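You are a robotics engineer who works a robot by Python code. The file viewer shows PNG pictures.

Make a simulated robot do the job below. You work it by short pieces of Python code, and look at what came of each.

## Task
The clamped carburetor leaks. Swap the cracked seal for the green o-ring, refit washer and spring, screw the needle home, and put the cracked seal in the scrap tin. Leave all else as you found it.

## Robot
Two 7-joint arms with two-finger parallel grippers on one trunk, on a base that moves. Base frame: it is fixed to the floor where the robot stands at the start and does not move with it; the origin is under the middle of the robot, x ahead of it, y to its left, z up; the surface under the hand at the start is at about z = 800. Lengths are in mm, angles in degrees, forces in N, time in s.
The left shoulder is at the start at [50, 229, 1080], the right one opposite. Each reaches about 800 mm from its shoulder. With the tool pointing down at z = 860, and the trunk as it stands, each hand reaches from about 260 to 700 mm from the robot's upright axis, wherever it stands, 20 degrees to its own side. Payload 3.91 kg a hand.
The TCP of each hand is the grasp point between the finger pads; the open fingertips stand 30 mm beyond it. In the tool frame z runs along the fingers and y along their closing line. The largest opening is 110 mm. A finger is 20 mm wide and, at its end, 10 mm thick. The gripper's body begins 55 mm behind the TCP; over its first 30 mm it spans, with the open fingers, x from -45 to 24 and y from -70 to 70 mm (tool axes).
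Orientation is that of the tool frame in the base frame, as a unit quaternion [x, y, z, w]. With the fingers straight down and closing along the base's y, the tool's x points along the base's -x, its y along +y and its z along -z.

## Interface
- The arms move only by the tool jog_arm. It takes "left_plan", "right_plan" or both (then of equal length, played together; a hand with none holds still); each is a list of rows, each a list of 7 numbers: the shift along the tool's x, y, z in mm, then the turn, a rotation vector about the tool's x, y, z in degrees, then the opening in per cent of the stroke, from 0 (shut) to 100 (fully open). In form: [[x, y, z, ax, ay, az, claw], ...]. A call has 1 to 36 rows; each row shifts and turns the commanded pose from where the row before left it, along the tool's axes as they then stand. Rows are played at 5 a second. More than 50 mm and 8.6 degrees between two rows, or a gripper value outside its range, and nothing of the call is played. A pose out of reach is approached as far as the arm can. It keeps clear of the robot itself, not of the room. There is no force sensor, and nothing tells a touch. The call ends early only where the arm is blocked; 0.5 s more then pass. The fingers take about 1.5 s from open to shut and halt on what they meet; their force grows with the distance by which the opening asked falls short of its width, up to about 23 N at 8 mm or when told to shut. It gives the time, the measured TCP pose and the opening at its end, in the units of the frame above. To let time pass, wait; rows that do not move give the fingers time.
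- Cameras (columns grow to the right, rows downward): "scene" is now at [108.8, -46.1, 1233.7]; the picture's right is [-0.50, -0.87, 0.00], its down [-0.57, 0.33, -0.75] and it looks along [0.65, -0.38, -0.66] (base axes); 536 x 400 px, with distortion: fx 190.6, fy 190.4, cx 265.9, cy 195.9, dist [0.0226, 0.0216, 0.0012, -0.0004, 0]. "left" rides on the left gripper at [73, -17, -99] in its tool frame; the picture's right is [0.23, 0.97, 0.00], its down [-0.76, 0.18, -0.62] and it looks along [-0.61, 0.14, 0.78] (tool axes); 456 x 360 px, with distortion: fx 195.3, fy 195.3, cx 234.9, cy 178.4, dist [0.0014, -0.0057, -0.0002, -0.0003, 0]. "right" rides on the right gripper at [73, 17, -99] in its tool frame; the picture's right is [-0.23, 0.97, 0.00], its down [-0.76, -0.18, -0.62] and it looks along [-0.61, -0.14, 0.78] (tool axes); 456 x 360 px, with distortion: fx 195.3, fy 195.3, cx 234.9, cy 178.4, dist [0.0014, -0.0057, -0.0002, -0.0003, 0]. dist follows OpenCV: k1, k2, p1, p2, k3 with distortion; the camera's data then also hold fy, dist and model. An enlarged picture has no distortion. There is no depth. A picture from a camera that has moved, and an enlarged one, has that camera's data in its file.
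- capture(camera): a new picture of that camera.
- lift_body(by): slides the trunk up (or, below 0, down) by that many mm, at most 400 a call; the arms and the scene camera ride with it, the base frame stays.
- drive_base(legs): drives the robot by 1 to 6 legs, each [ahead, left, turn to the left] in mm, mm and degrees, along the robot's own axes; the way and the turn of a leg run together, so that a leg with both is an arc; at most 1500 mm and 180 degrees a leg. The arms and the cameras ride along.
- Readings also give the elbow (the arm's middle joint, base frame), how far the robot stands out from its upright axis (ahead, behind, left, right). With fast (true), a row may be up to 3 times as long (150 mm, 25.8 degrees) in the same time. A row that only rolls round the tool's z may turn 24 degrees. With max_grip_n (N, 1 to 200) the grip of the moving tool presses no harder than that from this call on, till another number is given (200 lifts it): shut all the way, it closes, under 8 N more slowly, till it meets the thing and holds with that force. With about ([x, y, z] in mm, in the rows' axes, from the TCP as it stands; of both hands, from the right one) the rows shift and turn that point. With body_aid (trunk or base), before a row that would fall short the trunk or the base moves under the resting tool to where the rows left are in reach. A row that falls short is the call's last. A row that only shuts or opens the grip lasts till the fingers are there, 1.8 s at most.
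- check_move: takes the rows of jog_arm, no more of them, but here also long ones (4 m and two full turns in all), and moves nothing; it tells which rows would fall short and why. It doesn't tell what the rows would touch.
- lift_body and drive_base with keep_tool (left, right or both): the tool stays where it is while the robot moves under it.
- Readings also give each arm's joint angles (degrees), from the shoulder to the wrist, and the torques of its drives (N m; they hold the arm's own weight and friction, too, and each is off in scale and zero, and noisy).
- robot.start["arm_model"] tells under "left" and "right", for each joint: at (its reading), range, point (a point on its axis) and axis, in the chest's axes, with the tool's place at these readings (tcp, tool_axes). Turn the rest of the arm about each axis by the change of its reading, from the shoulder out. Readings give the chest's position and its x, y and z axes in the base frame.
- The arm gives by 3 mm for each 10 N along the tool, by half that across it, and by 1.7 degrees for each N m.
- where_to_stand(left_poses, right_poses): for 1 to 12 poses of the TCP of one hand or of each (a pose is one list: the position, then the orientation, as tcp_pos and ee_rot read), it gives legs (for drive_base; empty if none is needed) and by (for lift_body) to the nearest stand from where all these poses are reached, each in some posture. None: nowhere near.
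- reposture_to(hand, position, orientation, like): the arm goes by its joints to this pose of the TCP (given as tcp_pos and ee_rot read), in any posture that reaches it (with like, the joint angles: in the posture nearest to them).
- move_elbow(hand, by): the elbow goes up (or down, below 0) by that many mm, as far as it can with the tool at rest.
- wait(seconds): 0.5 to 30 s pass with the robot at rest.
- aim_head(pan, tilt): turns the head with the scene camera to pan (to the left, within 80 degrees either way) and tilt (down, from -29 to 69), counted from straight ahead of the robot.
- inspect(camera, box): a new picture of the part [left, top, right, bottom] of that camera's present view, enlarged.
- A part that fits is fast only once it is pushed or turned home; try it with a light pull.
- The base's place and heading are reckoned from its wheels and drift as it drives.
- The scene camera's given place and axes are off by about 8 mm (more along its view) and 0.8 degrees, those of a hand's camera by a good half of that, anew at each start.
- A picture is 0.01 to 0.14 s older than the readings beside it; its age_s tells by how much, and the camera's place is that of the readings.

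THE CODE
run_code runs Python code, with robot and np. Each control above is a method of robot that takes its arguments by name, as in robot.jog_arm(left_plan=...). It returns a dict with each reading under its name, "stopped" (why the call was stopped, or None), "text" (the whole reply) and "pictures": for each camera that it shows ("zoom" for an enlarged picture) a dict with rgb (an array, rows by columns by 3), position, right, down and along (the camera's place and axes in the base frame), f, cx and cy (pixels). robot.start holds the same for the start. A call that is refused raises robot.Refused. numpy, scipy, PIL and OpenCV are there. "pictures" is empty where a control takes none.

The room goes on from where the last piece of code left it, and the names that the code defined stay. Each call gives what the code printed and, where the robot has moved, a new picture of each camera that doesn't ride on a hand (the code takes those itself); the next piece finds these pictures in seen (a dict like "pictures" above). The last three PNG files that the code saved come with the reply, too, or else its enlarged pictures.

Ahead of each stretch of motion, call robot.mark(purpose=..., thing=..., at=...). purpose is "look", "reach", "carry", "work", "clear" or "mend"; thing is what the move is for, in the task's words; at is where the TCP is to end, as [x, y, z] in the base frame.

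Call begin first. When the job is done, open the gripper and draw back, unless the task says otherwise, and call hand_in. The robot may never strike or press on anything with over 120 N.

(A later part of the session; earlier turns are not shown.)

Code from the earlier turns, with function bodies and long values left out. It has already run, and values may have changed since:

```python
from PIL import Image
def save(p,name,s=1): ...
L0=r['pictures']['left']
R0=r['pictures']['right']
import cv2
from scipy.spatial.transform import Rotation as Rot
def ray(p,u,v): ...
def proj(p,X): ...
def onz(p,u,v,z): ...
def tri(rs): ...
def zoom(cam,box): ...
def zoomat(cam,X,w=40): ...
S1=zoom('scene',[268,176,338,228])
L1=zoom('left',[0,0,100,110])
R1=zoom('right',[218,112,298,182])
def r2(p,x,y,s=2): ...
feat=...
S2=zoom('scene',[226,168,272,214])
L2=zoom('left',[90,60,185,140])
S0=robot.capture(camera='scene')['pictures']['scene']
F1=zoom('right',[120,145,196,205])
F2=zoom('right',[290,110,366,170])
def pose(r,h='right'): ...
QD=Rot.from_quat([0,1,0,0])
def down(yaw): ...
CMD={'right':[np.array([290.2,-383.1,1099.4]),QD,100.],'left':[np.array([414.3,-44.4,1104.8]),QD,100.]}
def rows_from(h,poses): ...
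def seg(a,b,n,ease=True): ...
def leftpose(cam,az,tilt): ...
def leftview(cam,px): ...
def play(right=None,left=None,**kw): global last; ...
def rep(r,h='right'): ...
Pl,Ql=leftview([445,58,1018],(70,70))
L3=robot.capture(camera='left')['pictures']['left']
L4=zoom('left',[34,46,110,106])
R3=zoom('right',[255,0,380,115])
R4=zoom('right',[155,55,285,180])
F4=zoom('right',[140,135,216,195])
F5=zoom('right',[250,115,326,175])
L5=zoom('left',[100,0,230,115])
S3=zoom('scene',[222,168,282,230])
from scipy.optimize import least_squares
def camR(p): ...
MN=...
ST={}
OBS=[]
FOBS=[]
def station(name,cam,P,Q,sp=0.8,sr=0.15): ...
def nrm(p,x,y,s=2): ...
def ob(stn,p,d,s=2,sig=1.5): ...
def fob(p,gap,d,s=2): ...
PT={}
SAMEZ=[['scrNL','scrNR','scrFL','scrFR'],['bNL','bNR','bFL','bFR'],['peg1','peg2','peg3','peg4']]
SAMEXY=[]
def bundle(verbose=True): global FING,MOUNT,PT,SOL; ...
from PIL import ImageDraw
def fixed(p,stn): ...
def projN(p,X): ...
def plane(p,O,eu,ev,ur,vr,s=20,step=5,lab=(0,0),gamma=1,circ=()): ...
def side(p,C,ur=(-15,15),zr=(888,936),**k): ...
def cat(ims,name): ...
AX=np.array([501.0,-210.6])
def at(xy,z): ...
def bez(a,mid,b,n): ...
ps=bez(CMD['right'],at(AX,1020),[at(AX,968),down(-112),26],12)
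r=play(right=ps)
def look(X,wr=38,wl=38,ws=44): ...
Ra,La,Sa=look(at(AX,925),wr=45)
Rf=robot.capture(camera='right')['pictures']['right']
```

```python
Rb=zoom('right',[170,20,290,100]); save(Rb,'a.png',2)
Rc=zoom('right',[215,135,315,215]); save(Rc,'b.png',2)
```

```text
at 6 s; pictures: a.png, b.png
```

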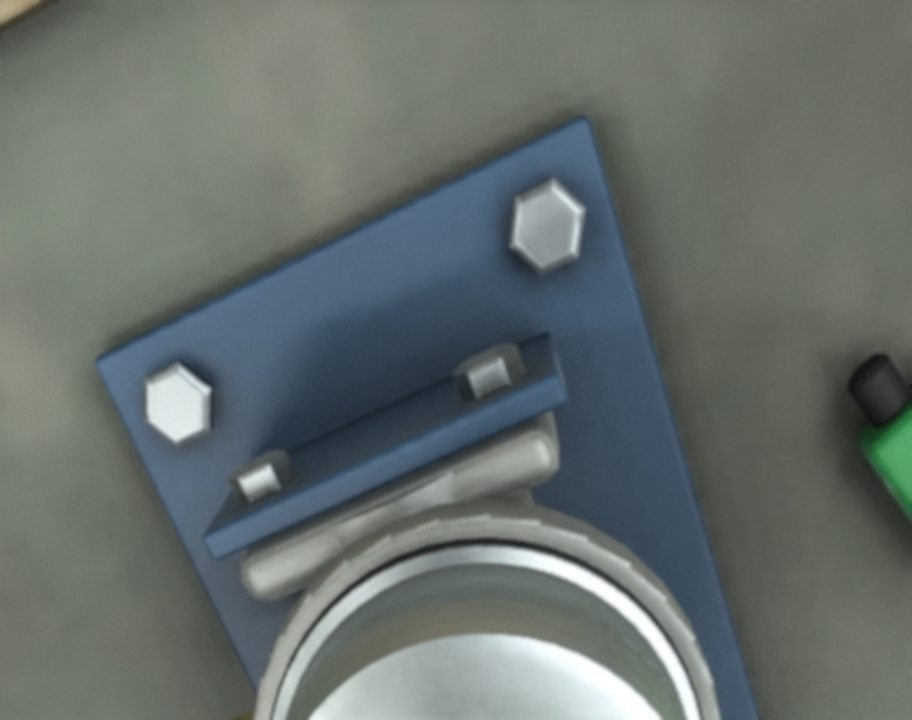

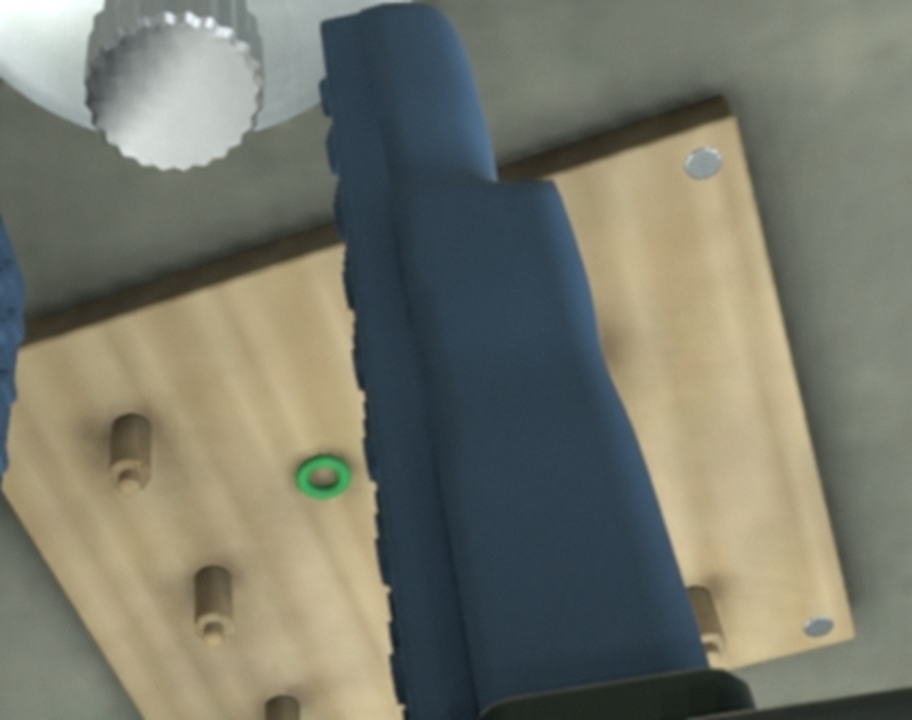

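```python
XOBS=[]  # (viewing station, hand station, gap, sx, sy, n, sig)
def xob(stn,hs,p,gap,d,s=2):
    for (sx,sy),(x,y) in d.items(): XOBS.append((stn,hs,gap,sx,sy,nrm(p,x,y,s),3/s/p['f']))
def bundle(verbose=True):
    global PT,SOL,MOUNT,FING
    sn=list(ST); pn=sorted({o[1] for o in OBS})
    for k in pn:
        if k not in PT: PT[k]=np.array([500,-209,915.])
    N=15
    x0=np.r_[np.zeros(N),np.zeros(6*len(sn)),np.concatenate([PT[k] for k in pn])]
    def unpack(x):
        M={'scene':MN['scene']}
        for i,c in enumerate(('right','left')): M[c]=(MN[c][0]+x[6*i:6*i+3],Rot.from_rotvec(np.radians(x[6*i+3:6*i+6]))*MN[c][1])
        S={}
        for i,s in enumerate(sn):
            v=x[N+6*i:N+6+6*i]; t=ST[s]; P=t['P']+v[:3]; Q=Rot.from_rotvec(np.radians(v[3:]))*t['Q']; m=M[t['cam']]
            S[s]=(P,Q,P+Q.apply(m[0]),(Q*m[1]).as_matrix())
        X={k:x[N+6*len(sn)+3*i:][:3] for i,k in enumerate(pn)}
        return M,S,X
    def res(x):
        M,S,X=unpack(x); e=[]
        for s,k,n,sg in OBS:
            d=(X[k]-S[s][2])@S[s][3]; e+=list((d[:2]/d[2]-n)/sg)
        Mr=M['right'][1].as_matrix()
        cor=lambda gap,sx,sy: np.array([sx*(10+x[12]),sy*(gap/2+x[13]),30+x[14]])
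        for gap,sx,sy,n,sg in FOBS:
            d=(cor(gap,sx,sy)-M['right'][0])@Mr; e+=list((d[:2]/d[2]-n)/sg)
        for s,hs,gap,sx,sy,n,sg in XOBS:
            d=(S[hs][0]+S[hs][1].apply(cor(gap,sx,sy))-S[s][2])@S[s][3]; e+=list((d[:2]/d[2]-n)/sg)
        e+=list(x[:12]/np.array([3,3,3,.4,.4,.4]*2))+[x[12]/.5,x[13]/.7,x[14]/.01]
        for i,s in enumerate(sn): e+=list(x[N+6*i:N+3+6*i]/ST[s]['sp'])+list(x[N+3+6*i:N+6+6*i]/ST[s]['sr'])
        for g in SAMEZ: e+=[(X[k][2]-np.mean([X[j][2] for j in g]))/.05 for k in g]
        for g in SAMEXY: e+=[(X[k][a]-X[g[0]][a])/.05 for k in g[1:] for a in (0,1)]
        return np.array(e)
    o=least_squares(res,x0,loss='soft_l1',f_scale=2,x_scale='jac'); MOUNT,SOL,X=unpack(o.x); PT.update({k:v.copy() for k,v in X.items()}); FING=o.x[12:15]
    if verbose:
        print('rms',np.sqrt(np.mean(o.fun**2)),'mounts',o.x[:6],o.x[6:12],'finger',FING)
        for i,s in enumerate(sn): print(s,o.x[N+6*i:N+6+6*i])
        for k in pn: print(k,PT[k])
        for i,ob_ in enumerate(OBS):
            if np.abs(o.fun[2*i:2*i+2]).max()>2.5: print('outlier',ob_[:2],o.fun[2*i:2*i+2])
        print('finger res',o.fun[2*len(OBS):2*len(OBS)+2*len(FOBS)+2*len(XOBS)])
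station('r2','right',CMD['right'][0],CMD['right'][1])
ob('r2',Ra,dict(head=(441,401),bFR=(797,209)),sig=2); ob('r2',Rb,dict(bNL=(179,403),bFL=(547,225)))
ob('r2',Rc,dict(scrFL=(703,162),scrFR=(818,626),oring=(323,477),peg1=(129,486),peg2=(213,636)))
fob(Ra,28.4,{(1,-1):(200,406),(-1,-1):(274,618),(1,1):(609,319)})
xob('l1','r2',La,28.4,{(1,-1):(271,279),(-1,1):(252,491),(1,1):(392,617)})
ob('l1',La,dict(head=(401,388)),sig=2)
bundle()
P,Q=SOL['r2'][:2]; print('head in tool',Q.inv().apply(PT['head']-P))
```

```text
rms 0.42771481690769003 mounts [ 1.34  2.08  1.53 -0.11  0.05  0.08] [ 1.04  2.55 -1.72 -0.27 -0.07  0.23] finger [-0.38  0.89 -0.  ]
s [ 1.08 -4.65 -3.89 -0.15 -0.34  0.58]
r0 [-0.25 -0.08 -0.1  -0.03  0.04 -0.04]
l0 [-0.08 -0.12 -0.14 -0.07  0.07 -0.  ]
r1 [ 0.23  0.14 -0.44  0.12 -0.03 -0.21]
l1 [ 0.07  0.62  0.11  0.16 -0.19  0.03]
r2 [ 0.04 -0.28  0.69 -0.06  0.1   0.2 ]
bFL [ 543.52 -166.94  808.69]
bFR [ 519.72 -268.54  808.69]
bNL [ 485.23 -153.15  808.69]
bNR [ 460.98 -254.47  808.69]
head [ 502.   -210.4   929.43]
holder [ 489.65 -351.67  825.14]
oring [ 439.01 -348.76  810.41]
peg1 [ 414.9  -318.46  825.24]
peg2 [ 404.99 -360.38  825.24]
peg3 [ 395.08 -401.2   825.24]
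peg4 [ 482.47 -422.07  825.24]
scrFL [ 529.16 -327.07  808.89]
scrFR [ 501.16 -445.11  808.9 ]
scrNL [ 396.81 -295.65  808.89]
scrNR [ 368.61 -413.48  808.89]
finger res [ 0.11  0.03  0.14  0.08  0.15 -0.42  0.04  0.01 -0.29 -0.08  0.29  0.21
 -0.05 -0.1   0.42 -0.49 -0.28 -0.27 -0.27 -0.22 -0.29 -0.59  0.05 -0.13]
head in tool [ 0.87  0.76 39.26]
at 6 s; pictures: none, as the robot has not moved
```

```python
c=CMD['right']; G=c[0]+c[1].apply([0.8,0.7,18.2]); print(G)
ps=seg(c,[G,c[1],22],4)+[[G,c[1],0]]
r=play(right=ps)
def toolcam(p):
    q=dict(p); q['position']=MOUNT['right'][0]; M=MOUNT['right'][1].as_matrix(); q['right'],q['down'],q['along']=M[:,0],M[:,1],M[:,2]; return q
def rzoom(X=(0,0,30),w=38):
    q=toolcam(R0); u,v=proj(q,X); h=w*360/456
    return zoom('right',[u-w,v-h,u+w,v+h])
def toolview(p,z,half=16,s=20,**k):
    # picture laid on the tool plane z; image right = tool +y, image up = tool +x
    return plane(toolcam(p),[0,0,z],np.array([0,1.,0]),np.array([1.,0,0]),(-half,half),(-half,half),s=s,**k)
def lzoom(z=915,xy=None,w=38):
    q=fixed(L3,'l1'); u,v=proj(q,at(PT['head'] if xy is None else xy,z)); h=w*360/456
    u=max(u,w); return fixed(zoom('left',[u-w,v-h,u+w,v+h]),'l1')
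def szoom(X,w=44):
    q=fixed(S0,'s'); u,v=proj(q,X); h=w*400/536
    return fixed(zoom('scene',[u-w,v-h,u+w,v+h]),'s')
AX=PT['head'][:2].copy()
Ra=rzoom((0,0,28)); La=lzoom()
cat([toolview(Ra,21,circ=[((0,0,21),8)]),side(La,AX,ur=(-20,20),zr=(890,936))],'a.png')
```

```text
[ 501.95 -210.12  949.8 ]
right t 7.9 stopped None P [ 502.5 -210.4  949.6] err [ 0.55 -0.28 -0.2 ] rot err [-0.09 -0.06  0.24] gap 14.6 
  j [-53.5, 147.1, 46.4, 91.0, 121.4, -70.7, 152.7] tq [13.63, 2.01, 5.35, -2.13, 0.58, -0.28, -0.05] chest [0.6, -0.0, 1080.4]
at 8 s; pictures: scene, a.png
```

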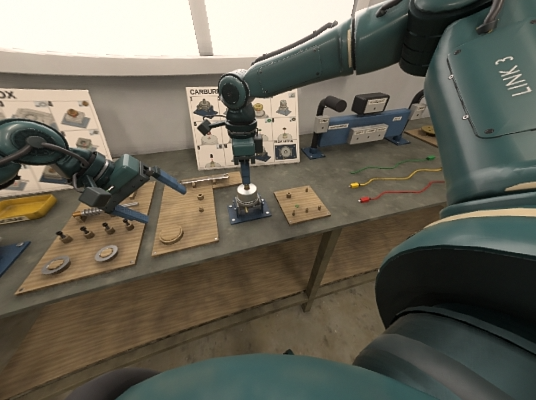

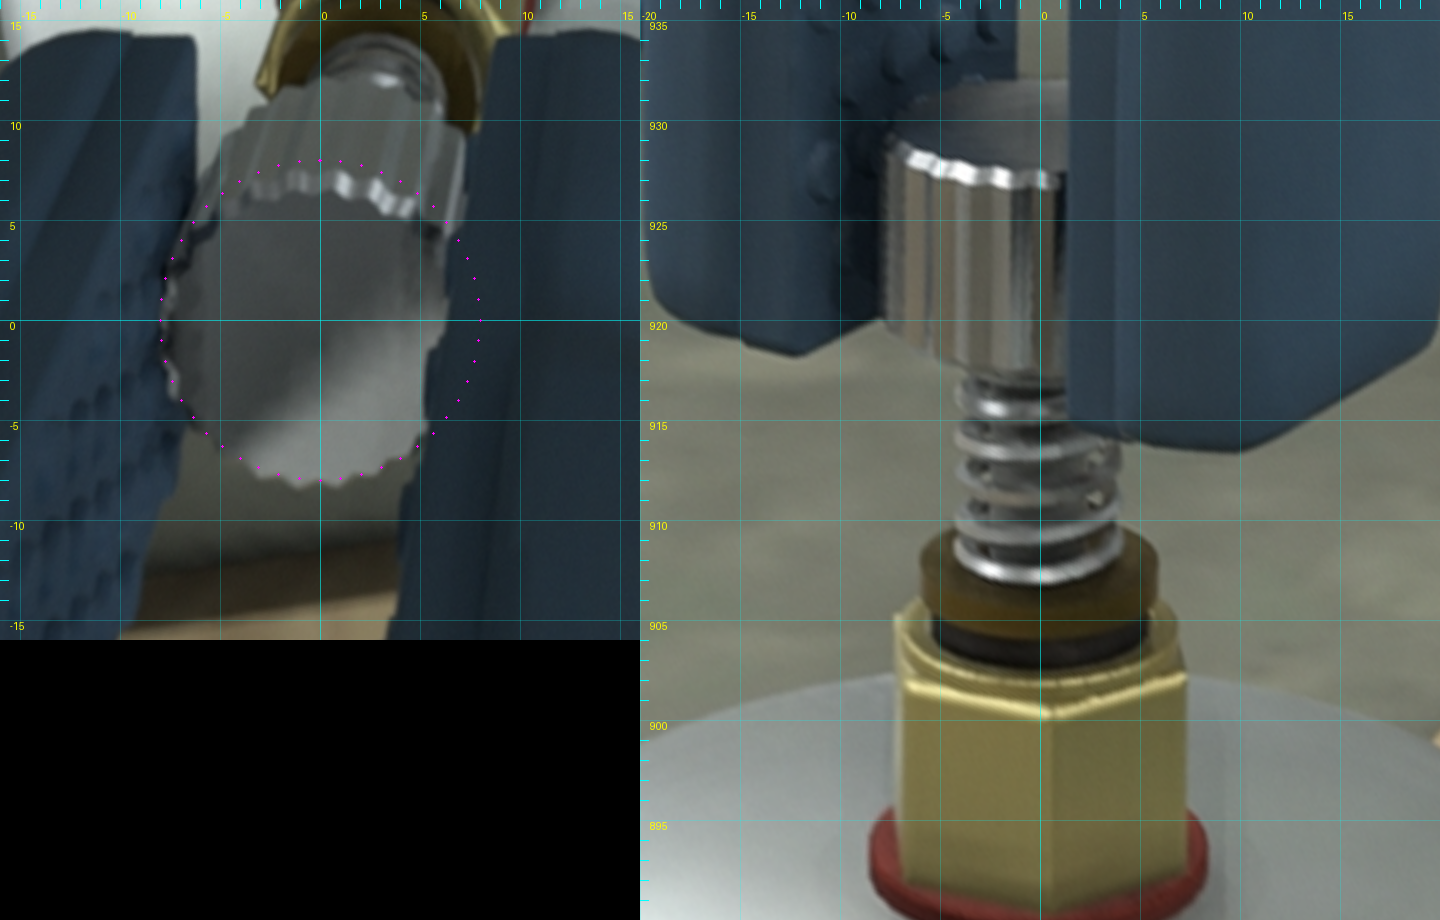

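```python
YAW=-112
def turn(dy,dz,n=None,g=0):
    global YAW
    c=CMD['right']; n=n or int(np.ceil(abs(dy)/18))
    w=np.ones(n); w[0]=w[-1]=0.5; t=np.cumsum(w)/w.sum()
    ps=[[c[0]+[0,0,dz*k],down(YAW+dy*k),g] for k in t]
    YAW+=dy; return ps
robot.mark(purpose='work',thing='needle',at=list(G+[0,0,1]))
r=play(right=turn(310,1.2))
Ra=rzoom((0,0,28)); La=lzoom(); Sa=szoom(at(AX,915))
cat([toolview(Ra,21,circ=[((0,0,21),8)]),side(La,AX,ur=(-14,14),zr=(890,936)),side(Sa,AX,ur=(-14,14),zr=(890,936))],'a.png')
```

```text
right t 11.9 stopped None P [ 502.5 -211.   949.9] err [ 0.55 -0.88 -1.1 ] rot err [-0.   -0.    0.19] gap 14.6 
  j [-63.6, 141.3, 62.4, 91.1, 110.4, -79.9, -152.7] tq [14.71, 1.78, 6.46, -1.76, 0.35, -0.14, -0.08] chest [-0.3, -1.0, 1081.1]
at 12 s; pictures: scene, a.png
```

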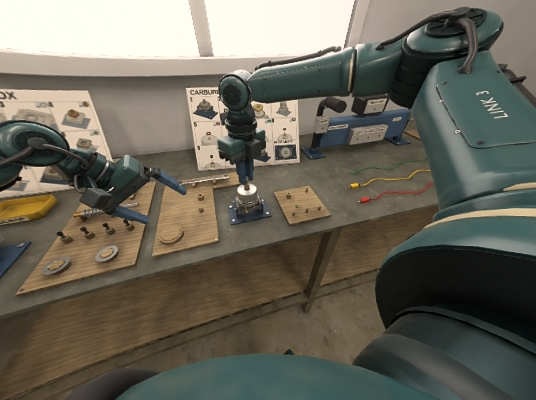

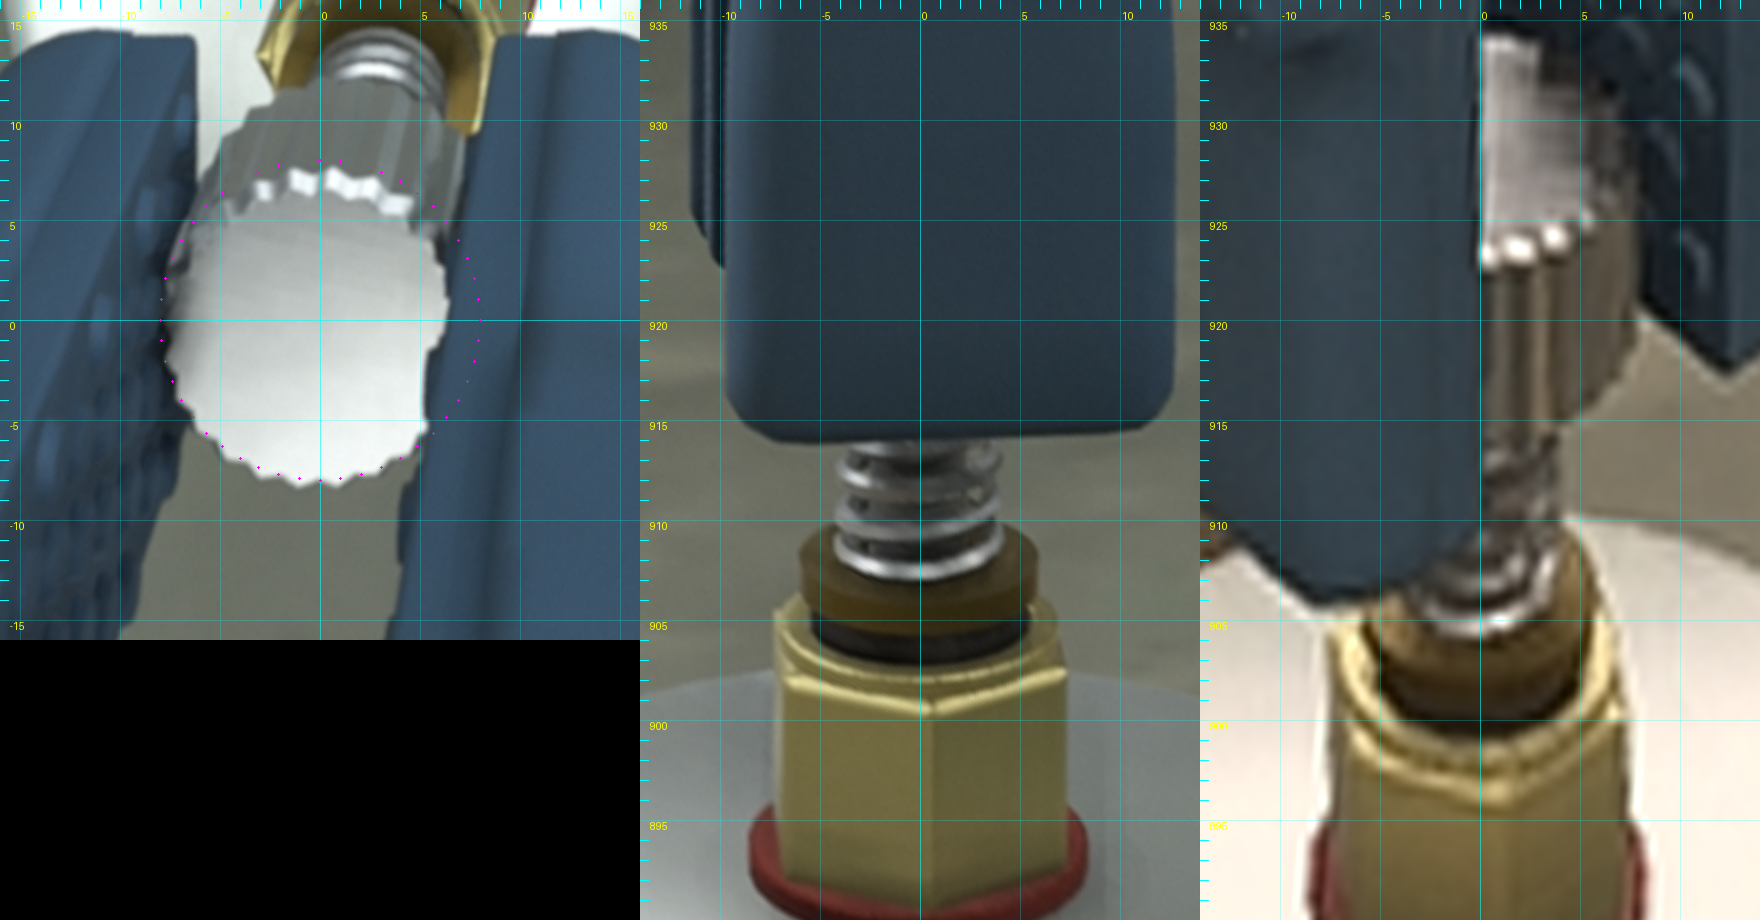

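```python
def regrip(dy,dz=0):
    global YAW
    c=CMD['right']; n=int(np.ceil(abs(dy)/23.5))
    ps=[[c[0].copy(),c[1],22]]+[[c[0]+[0,0,dz*k/n],down(YAW+dy*k/n),22] for k in range(1,n+1)]
    YAW+=dy; ps.append([ps[-1][0],ps[-1][1],0]); return ps
r=play(right=regrip(-320,-0.4))
Ra=rzoom((0,0,28)); La=lzoom()
cat([toolview(Ra,21,circ=[((0,0,21),8)]),side(La,AX,ur=(-14,14),zr=(890,936))],'a.png')
```

```text
right t 16.0 stopped None P [ 501.2 -212.   952.4] err [-0.75 -1.88  1.8 ] rot err [-0.11  0.2  -0.2 ] gap 14.8 
  j [-53.8, 146.9, 47.1, 90.7, 121.3, -71.6, 163.0] tq [13.91, 1.86, 5.22, -3.19, 0.06, 0.06, -0.13] chest [0.4, -0.2, 1079.3]
at 16 s; pictures: scene, a.png
```

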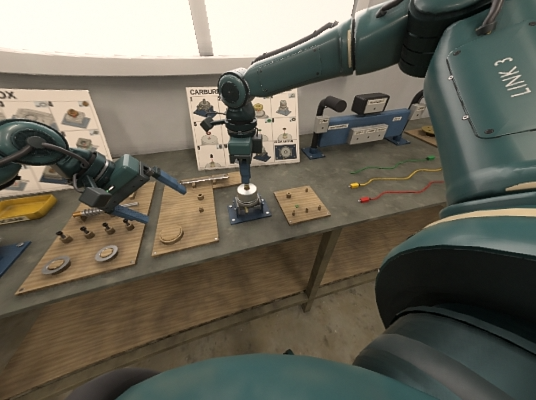

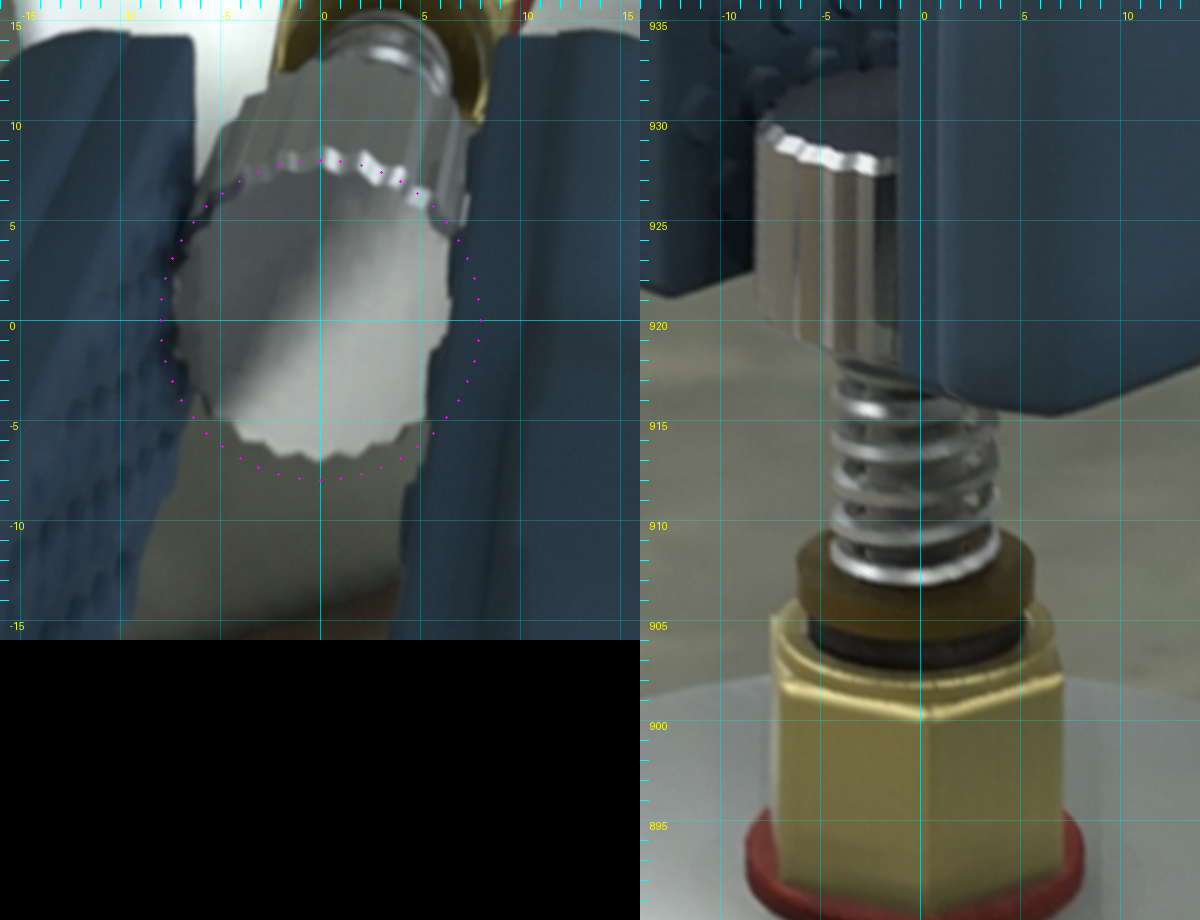

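```python
r=play(right=turn(320,2.0))
Ra=rzoom((0,0,28)); La=lzoom(); Sa=szoom(at(AX,915))
cat([toolview(Ra,21,circ=[((0,0,21),8)]),side(La,AX,ur=(-14,14),zr=(890,936)),side(Sa,AX,ur=(-14,14),zr=(890,936))],'a.png')
```

```text
right t 20.0 stopped None P [ 500.8 -210.6  951.1] err [-1.15 -0.48 -1.5 ] rot err [ 0.05 -0.34  0.06] gap 14.8 
  j [-63.9, 140.8, 63.5, 91.3, 109.8, -80.6, -152.2] tq [14.03, 1.15, 6.34, -1.06, 0.49, -0.21, -0.08] chest [0.8, -0.3, 1079.7]
at 20 s; pictures: scene, a.png
```

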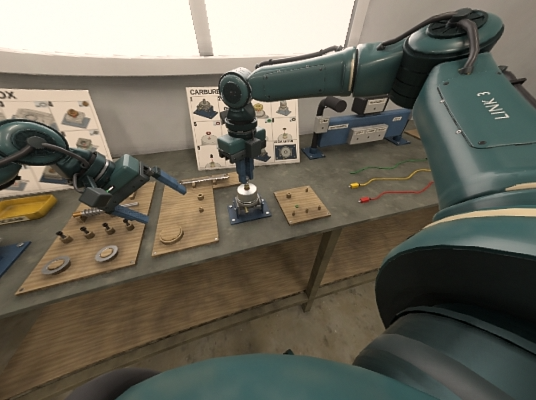

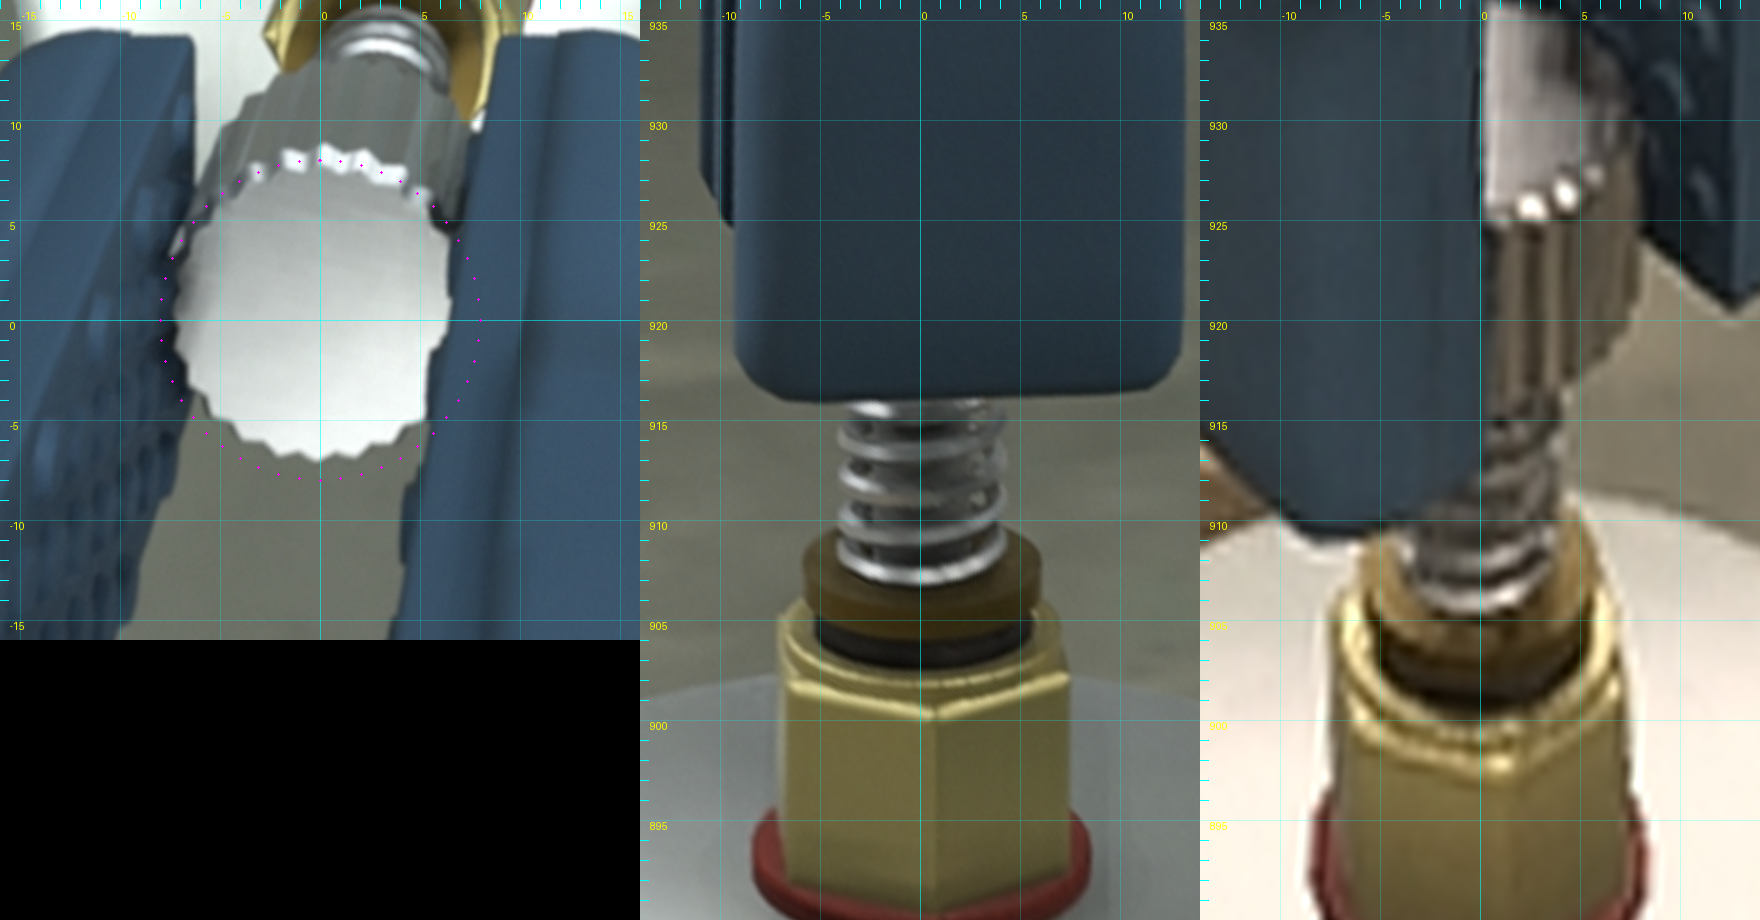

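```python
c=CMD['right']
r=play(right=seg(c,[c[0]+[0,0,2.5],c[1],0],3))
Ra=rzoom((0,0,28)); La=lzoom(); Sa=szoom(at(AX,915))
cat([toolview(Ra,21,circ=[((0,0,21),8)]),side(La,AX,ur=(-14,14),zr=(890,936)),side(Sa,AX,ur=(-14,14),zr=(890,936))],'a.png')
```

```text
right t 20.7 stopped None P [ 500.9 -210.6  951.1] err [-1.05 -0.48 -4.  ] rot err [-0.11 -0.02  0.19] gap 14.8 
  j [-63.9, 141.0, 63.6, 91.0, 110.0, -80.8, -152.4] tq [16.9, 1.59, 8.43, -2.74, 0.14, 0.26, -0.1] chest [0.7, -0.5, 1079.6]
at 21 s; pictures: scene, a.png
```

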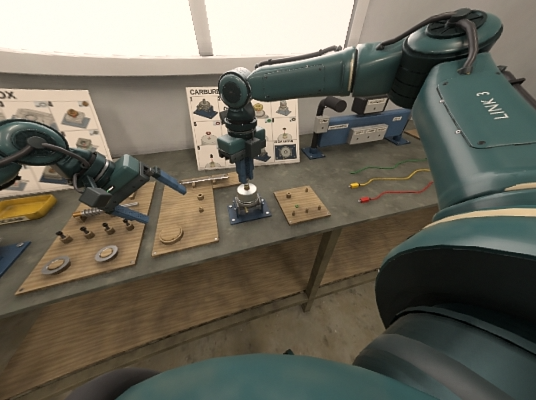

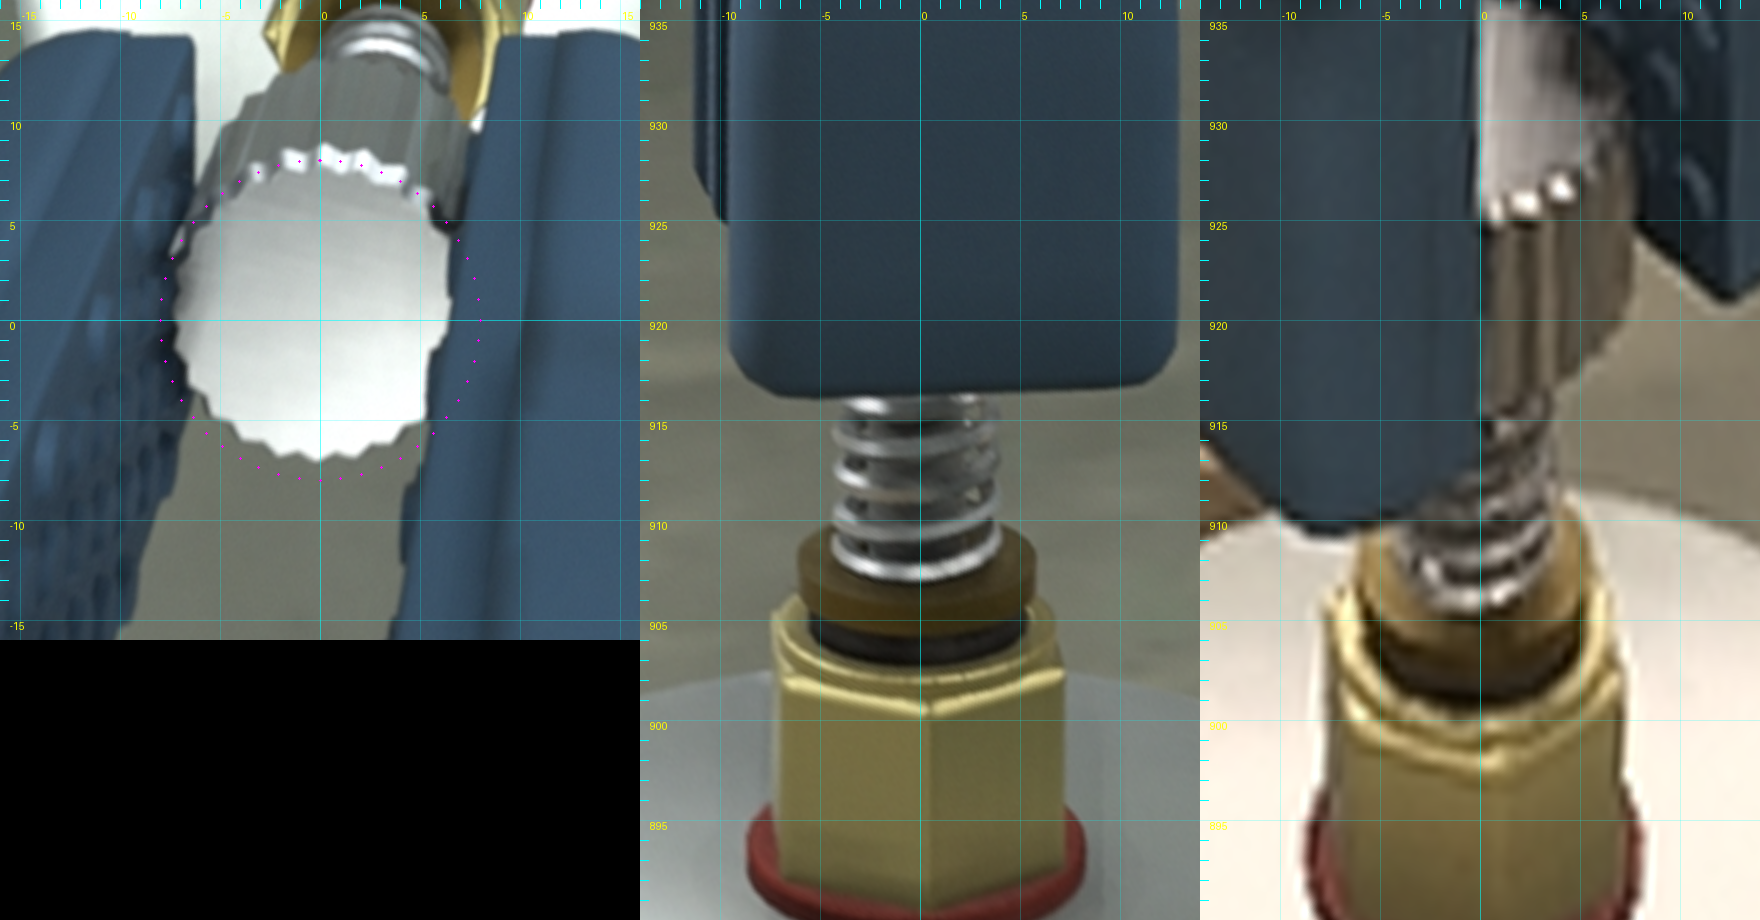

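```python
c=CMD['right']; p0=[c[0]+[0,0,-3.2],c[1],0]
sv=CMD['right']; CMD['right']=p0; ps=[p0]+regrip(-320,-0.6); CMD['right']=sv
r=play(right=ps)
Ra=rzoom((0,0,28)); La=lzoom(); A=[toolview(Ra,21,circ=[((0,0,21),8)],s=15),side(La,AX,ur=(-12,12),zr=(890,936),s=15)]
r=play(right=turn(320,2.8))
Ra=rzoom((0,0,28)); La=lzoom(); Sa=szoom(at(AX,915))
cat(A+[toolview(Ra,21,circ=[((0,0,21),8)],s=15),side(La,AX,ur=(-12,12),zr=(890,936),s=15)],'a.png')
```

```text
right t 25.0 stopped None P [ 501.3 -210.3  951.7] err [-0.65 -0.18  0.4 ] rot err [ 0.14  0.21 -0.36] gap 14.7 
  j [-53.7, 146.9, 47.0, 90.6, 121.5, -71.5, 163.1] tq [13.98, 1.6, 4.84, -2.75, 0.05, 0.03, -0.14] chest [0.3, -0.2, 1078.9]
right t 29.0 stopped None P [ 502.5 -210.5  952.9] err [ 0.55 -0.38 -1.2 ] rot err [-0.13  0.1   0.19] gap 14.4 
  j [-63.6, 141.3, 63.4, 90.7, 110.4, -81.0, -152.5] tq [16.25, 1.69, 8.55, -2.09, 0.63, 0.17, -0.1] chest [0.4, -0.6, 1079.1]
at 29 s; pictures: scene, a.png
```

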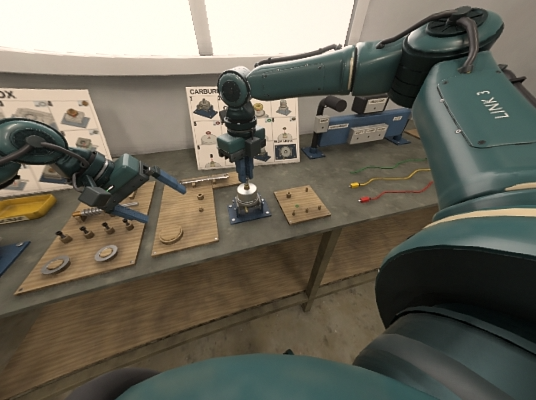

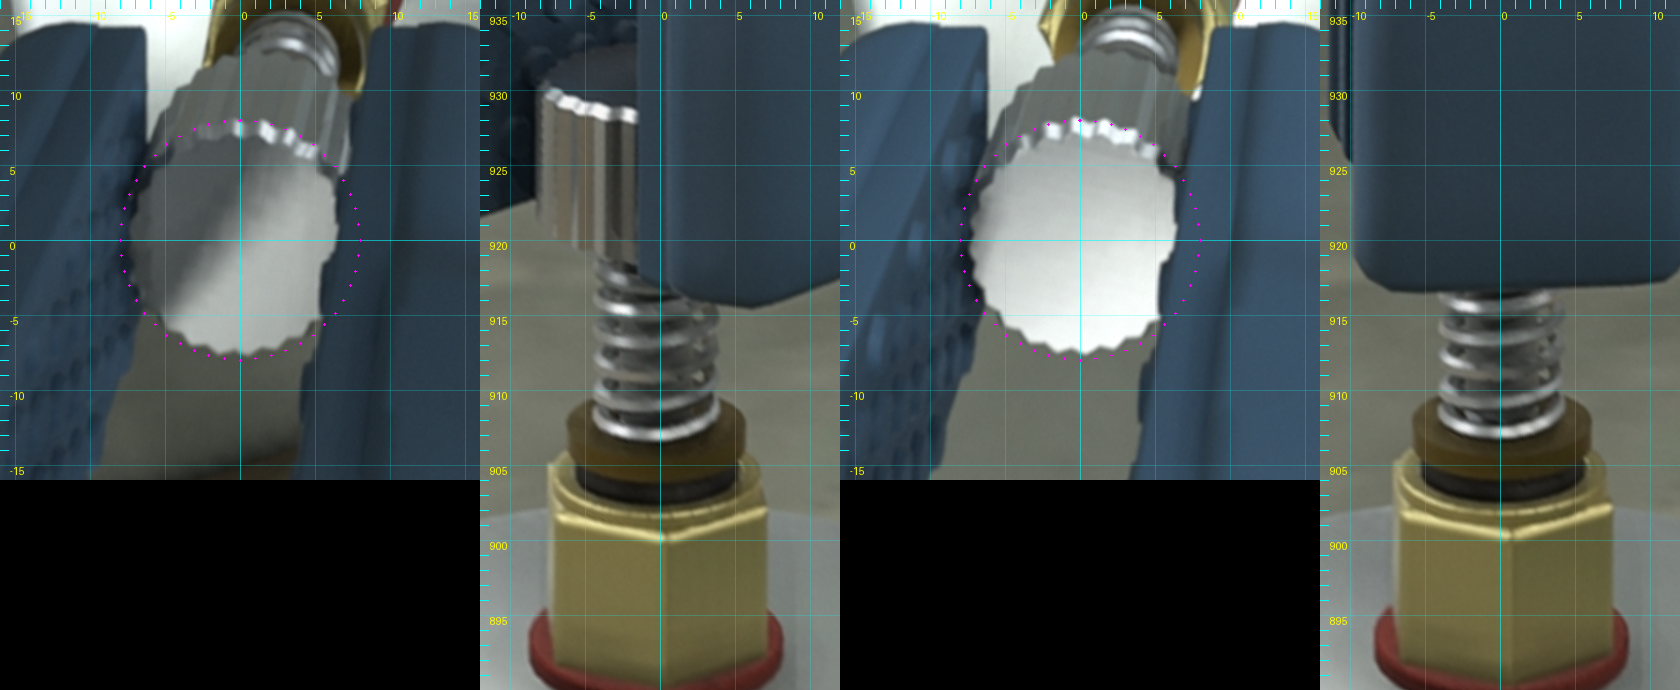

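```python
def stroke_up():
    c=CMD['right']; p0=[c[0]+[0,0,-1.6],c[1],0]
    sv=CMD['right']; CMD['right']=p0; ps=[p0]+regrip(-320,-0.5); CMD['right']=sv
    r=play(right=ps)
    Ra=rzoom((0,0,28)); La=lzoom(); A=[toolview(Ra,21,circ=[((0,0,21),8)],s=15),side(La,AX,ur=(-12,12),zr=(890,936),s=15)]
    r=play(right=turn(320,2.8))
    Ra=rzoom((0,0,28)); La=lzoom()
    cat(A+[toolview(Ra,21,circ=[((0,0,21),8)],s=15),side(La,AX,ur=(-12,12),zr=(890,936),s=15)],'a.png')
stroke_up()
```

```text
right t 33.2 stopped None P [ 503.3 -209.9  952.5] err [1.35 0.22 0.5 ] rot err [-0.1  -0.06 -0.36] gap 14.3 
  j [-53.6, 146.8, 47.4, 90.8, 121.0, -71.8, 163.5] tq [14.0, 1.74, 5.44, -1.77, 0.47, -0.08, -0.06] chest [0.8, -0.5, 1079.5]
right t 37.2 stopped None P [ 501.7 -211.1  954.6] err [-0.25 -0.98 -0.2 ] rot err [-0.13  0.1   0.06] gap 14.4 
  j [-63.6, 141.3, 63.5, 90.7, 110.3, -81.3, -152.3] tq [16.32, 1.66, 8.64, -2.14, 0.35, 0.34, -0.11] chest [1.0, -0.8, 1079.1]
at 37 s; pictures: scene, a.png
```

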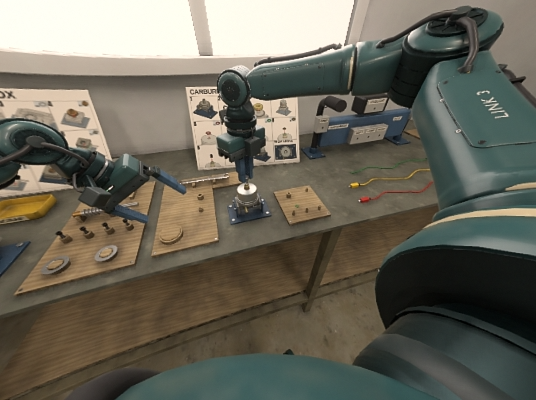

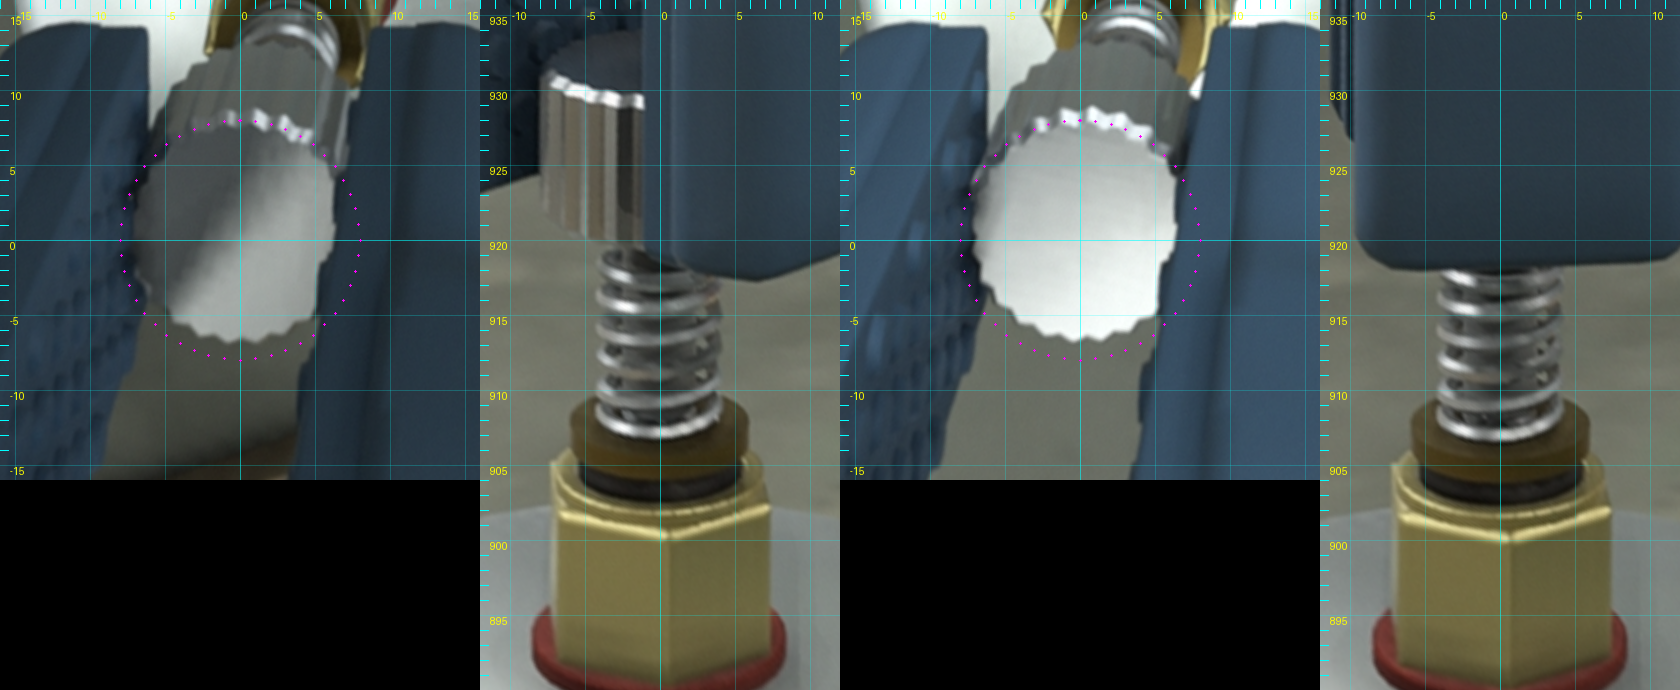

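```python
stroke_up()
```

```text
right t 41.4 stopped None P [ 502.4 -210.   955.1] err [0.45 0.12 2.4 ] rot err [-0.21  0.14 -0.26] gap 14.7 
  j [-53.8, 146.9, 47.8, 90.4, 121.1, -72.4, 163.3] tq [14.34, 0.68, 5.13, -3.54, -0.27, 0.2, -0.12] chest [0.5, -0.4, 1079.6]
right t 45.5 stopped None P [ 502.4 -209.7  958.8] err [0.45 0.42 3.3 ] rot err [-0.13  0.1  -0.17] gap 14.4 
  j [-63.6, 141.3, 64.0, 90.6, 110.4, -81.8, -152.2] tq [14.14, 1.76, 5.85, -2.07, 0.05, 0.19, -0.02] chest [0.6, -0.4, 1080.0]
at 45 s; pictures: scene, a.png
```

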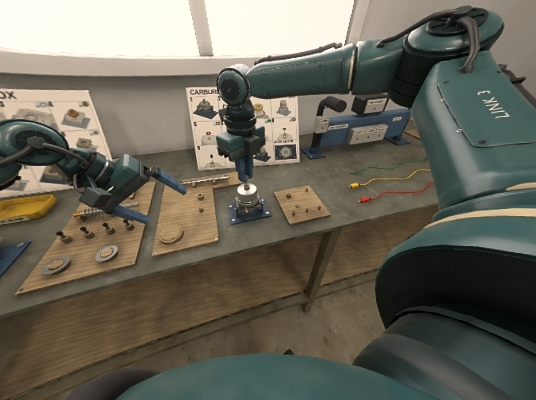

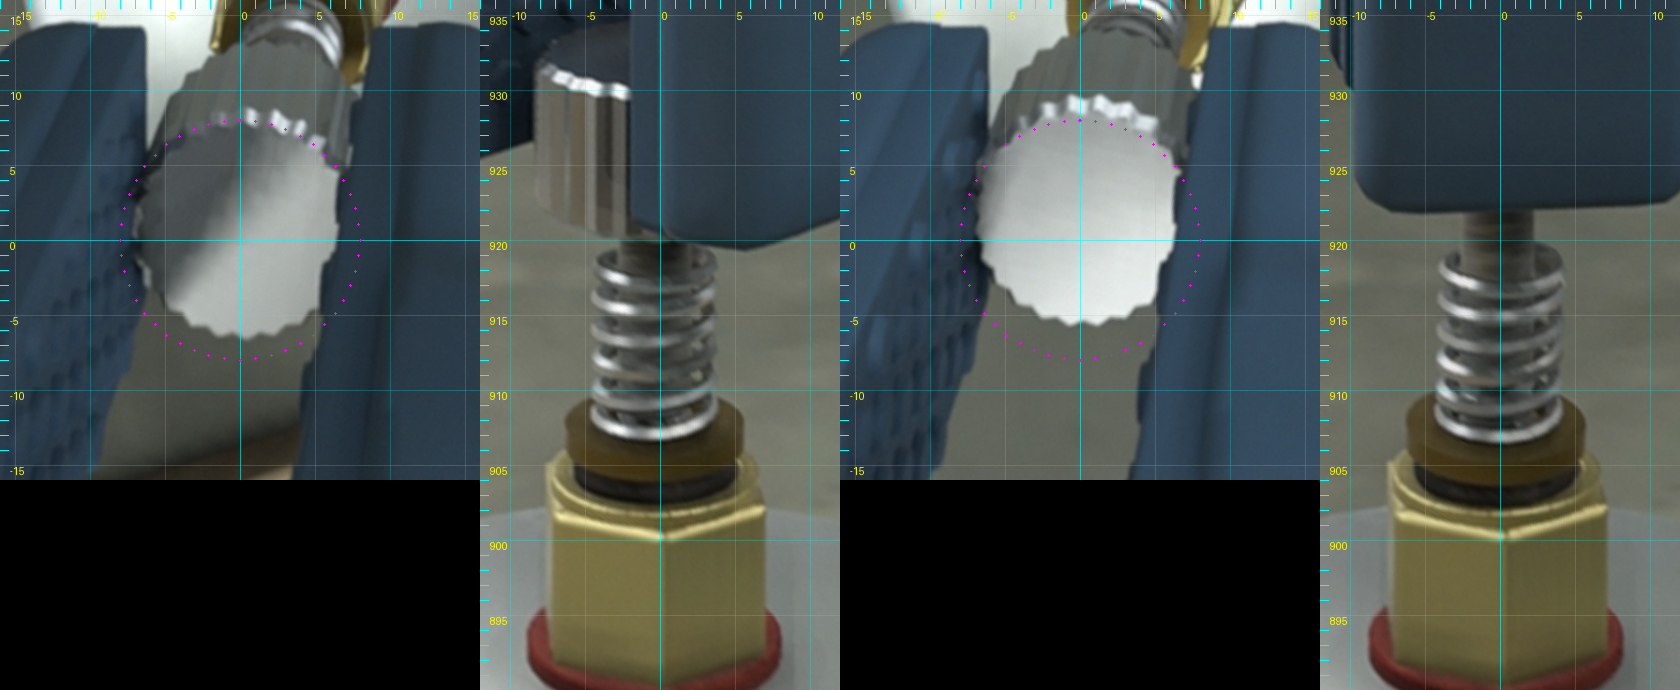

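```python
robot.mark(purpose='carry',thing='needle',at=[489.6,-351.7,858])
c=CMD['right']
r=play(right=seg(c,[c[0]+[0,0,30],c[1],0],9))
Ra=rzoom((0,0,35)); La=lzoom(925); Sa=szoom(at(AX,925))
cat([toolview(Ra,24,circ=[((0,0,24),8)],s=15),side(La,AX,ur=(-14,14),zr=(895,965),s=14),side(Sa,AX,ur=(-14,14),zr=(895,965),s=14)],'a.png')
```

```text
right t 47.6 stopped None P [ 500.8 -209.6  988.7] err [-1.15  0.52  3.2 ] rot err [-0.11 -0.02 -0.28] gap 14.3 
  j [-60.8, 141.6, 65.0, 89.1, 112.6, -85.0, -153.0] tq [14.99, 1.69, 5.9, -2.87, 0.05, -0.05, -0.1] chest [0.6, -0.4, 1080.0]
at 48 s; pictures: scene, a.png
```

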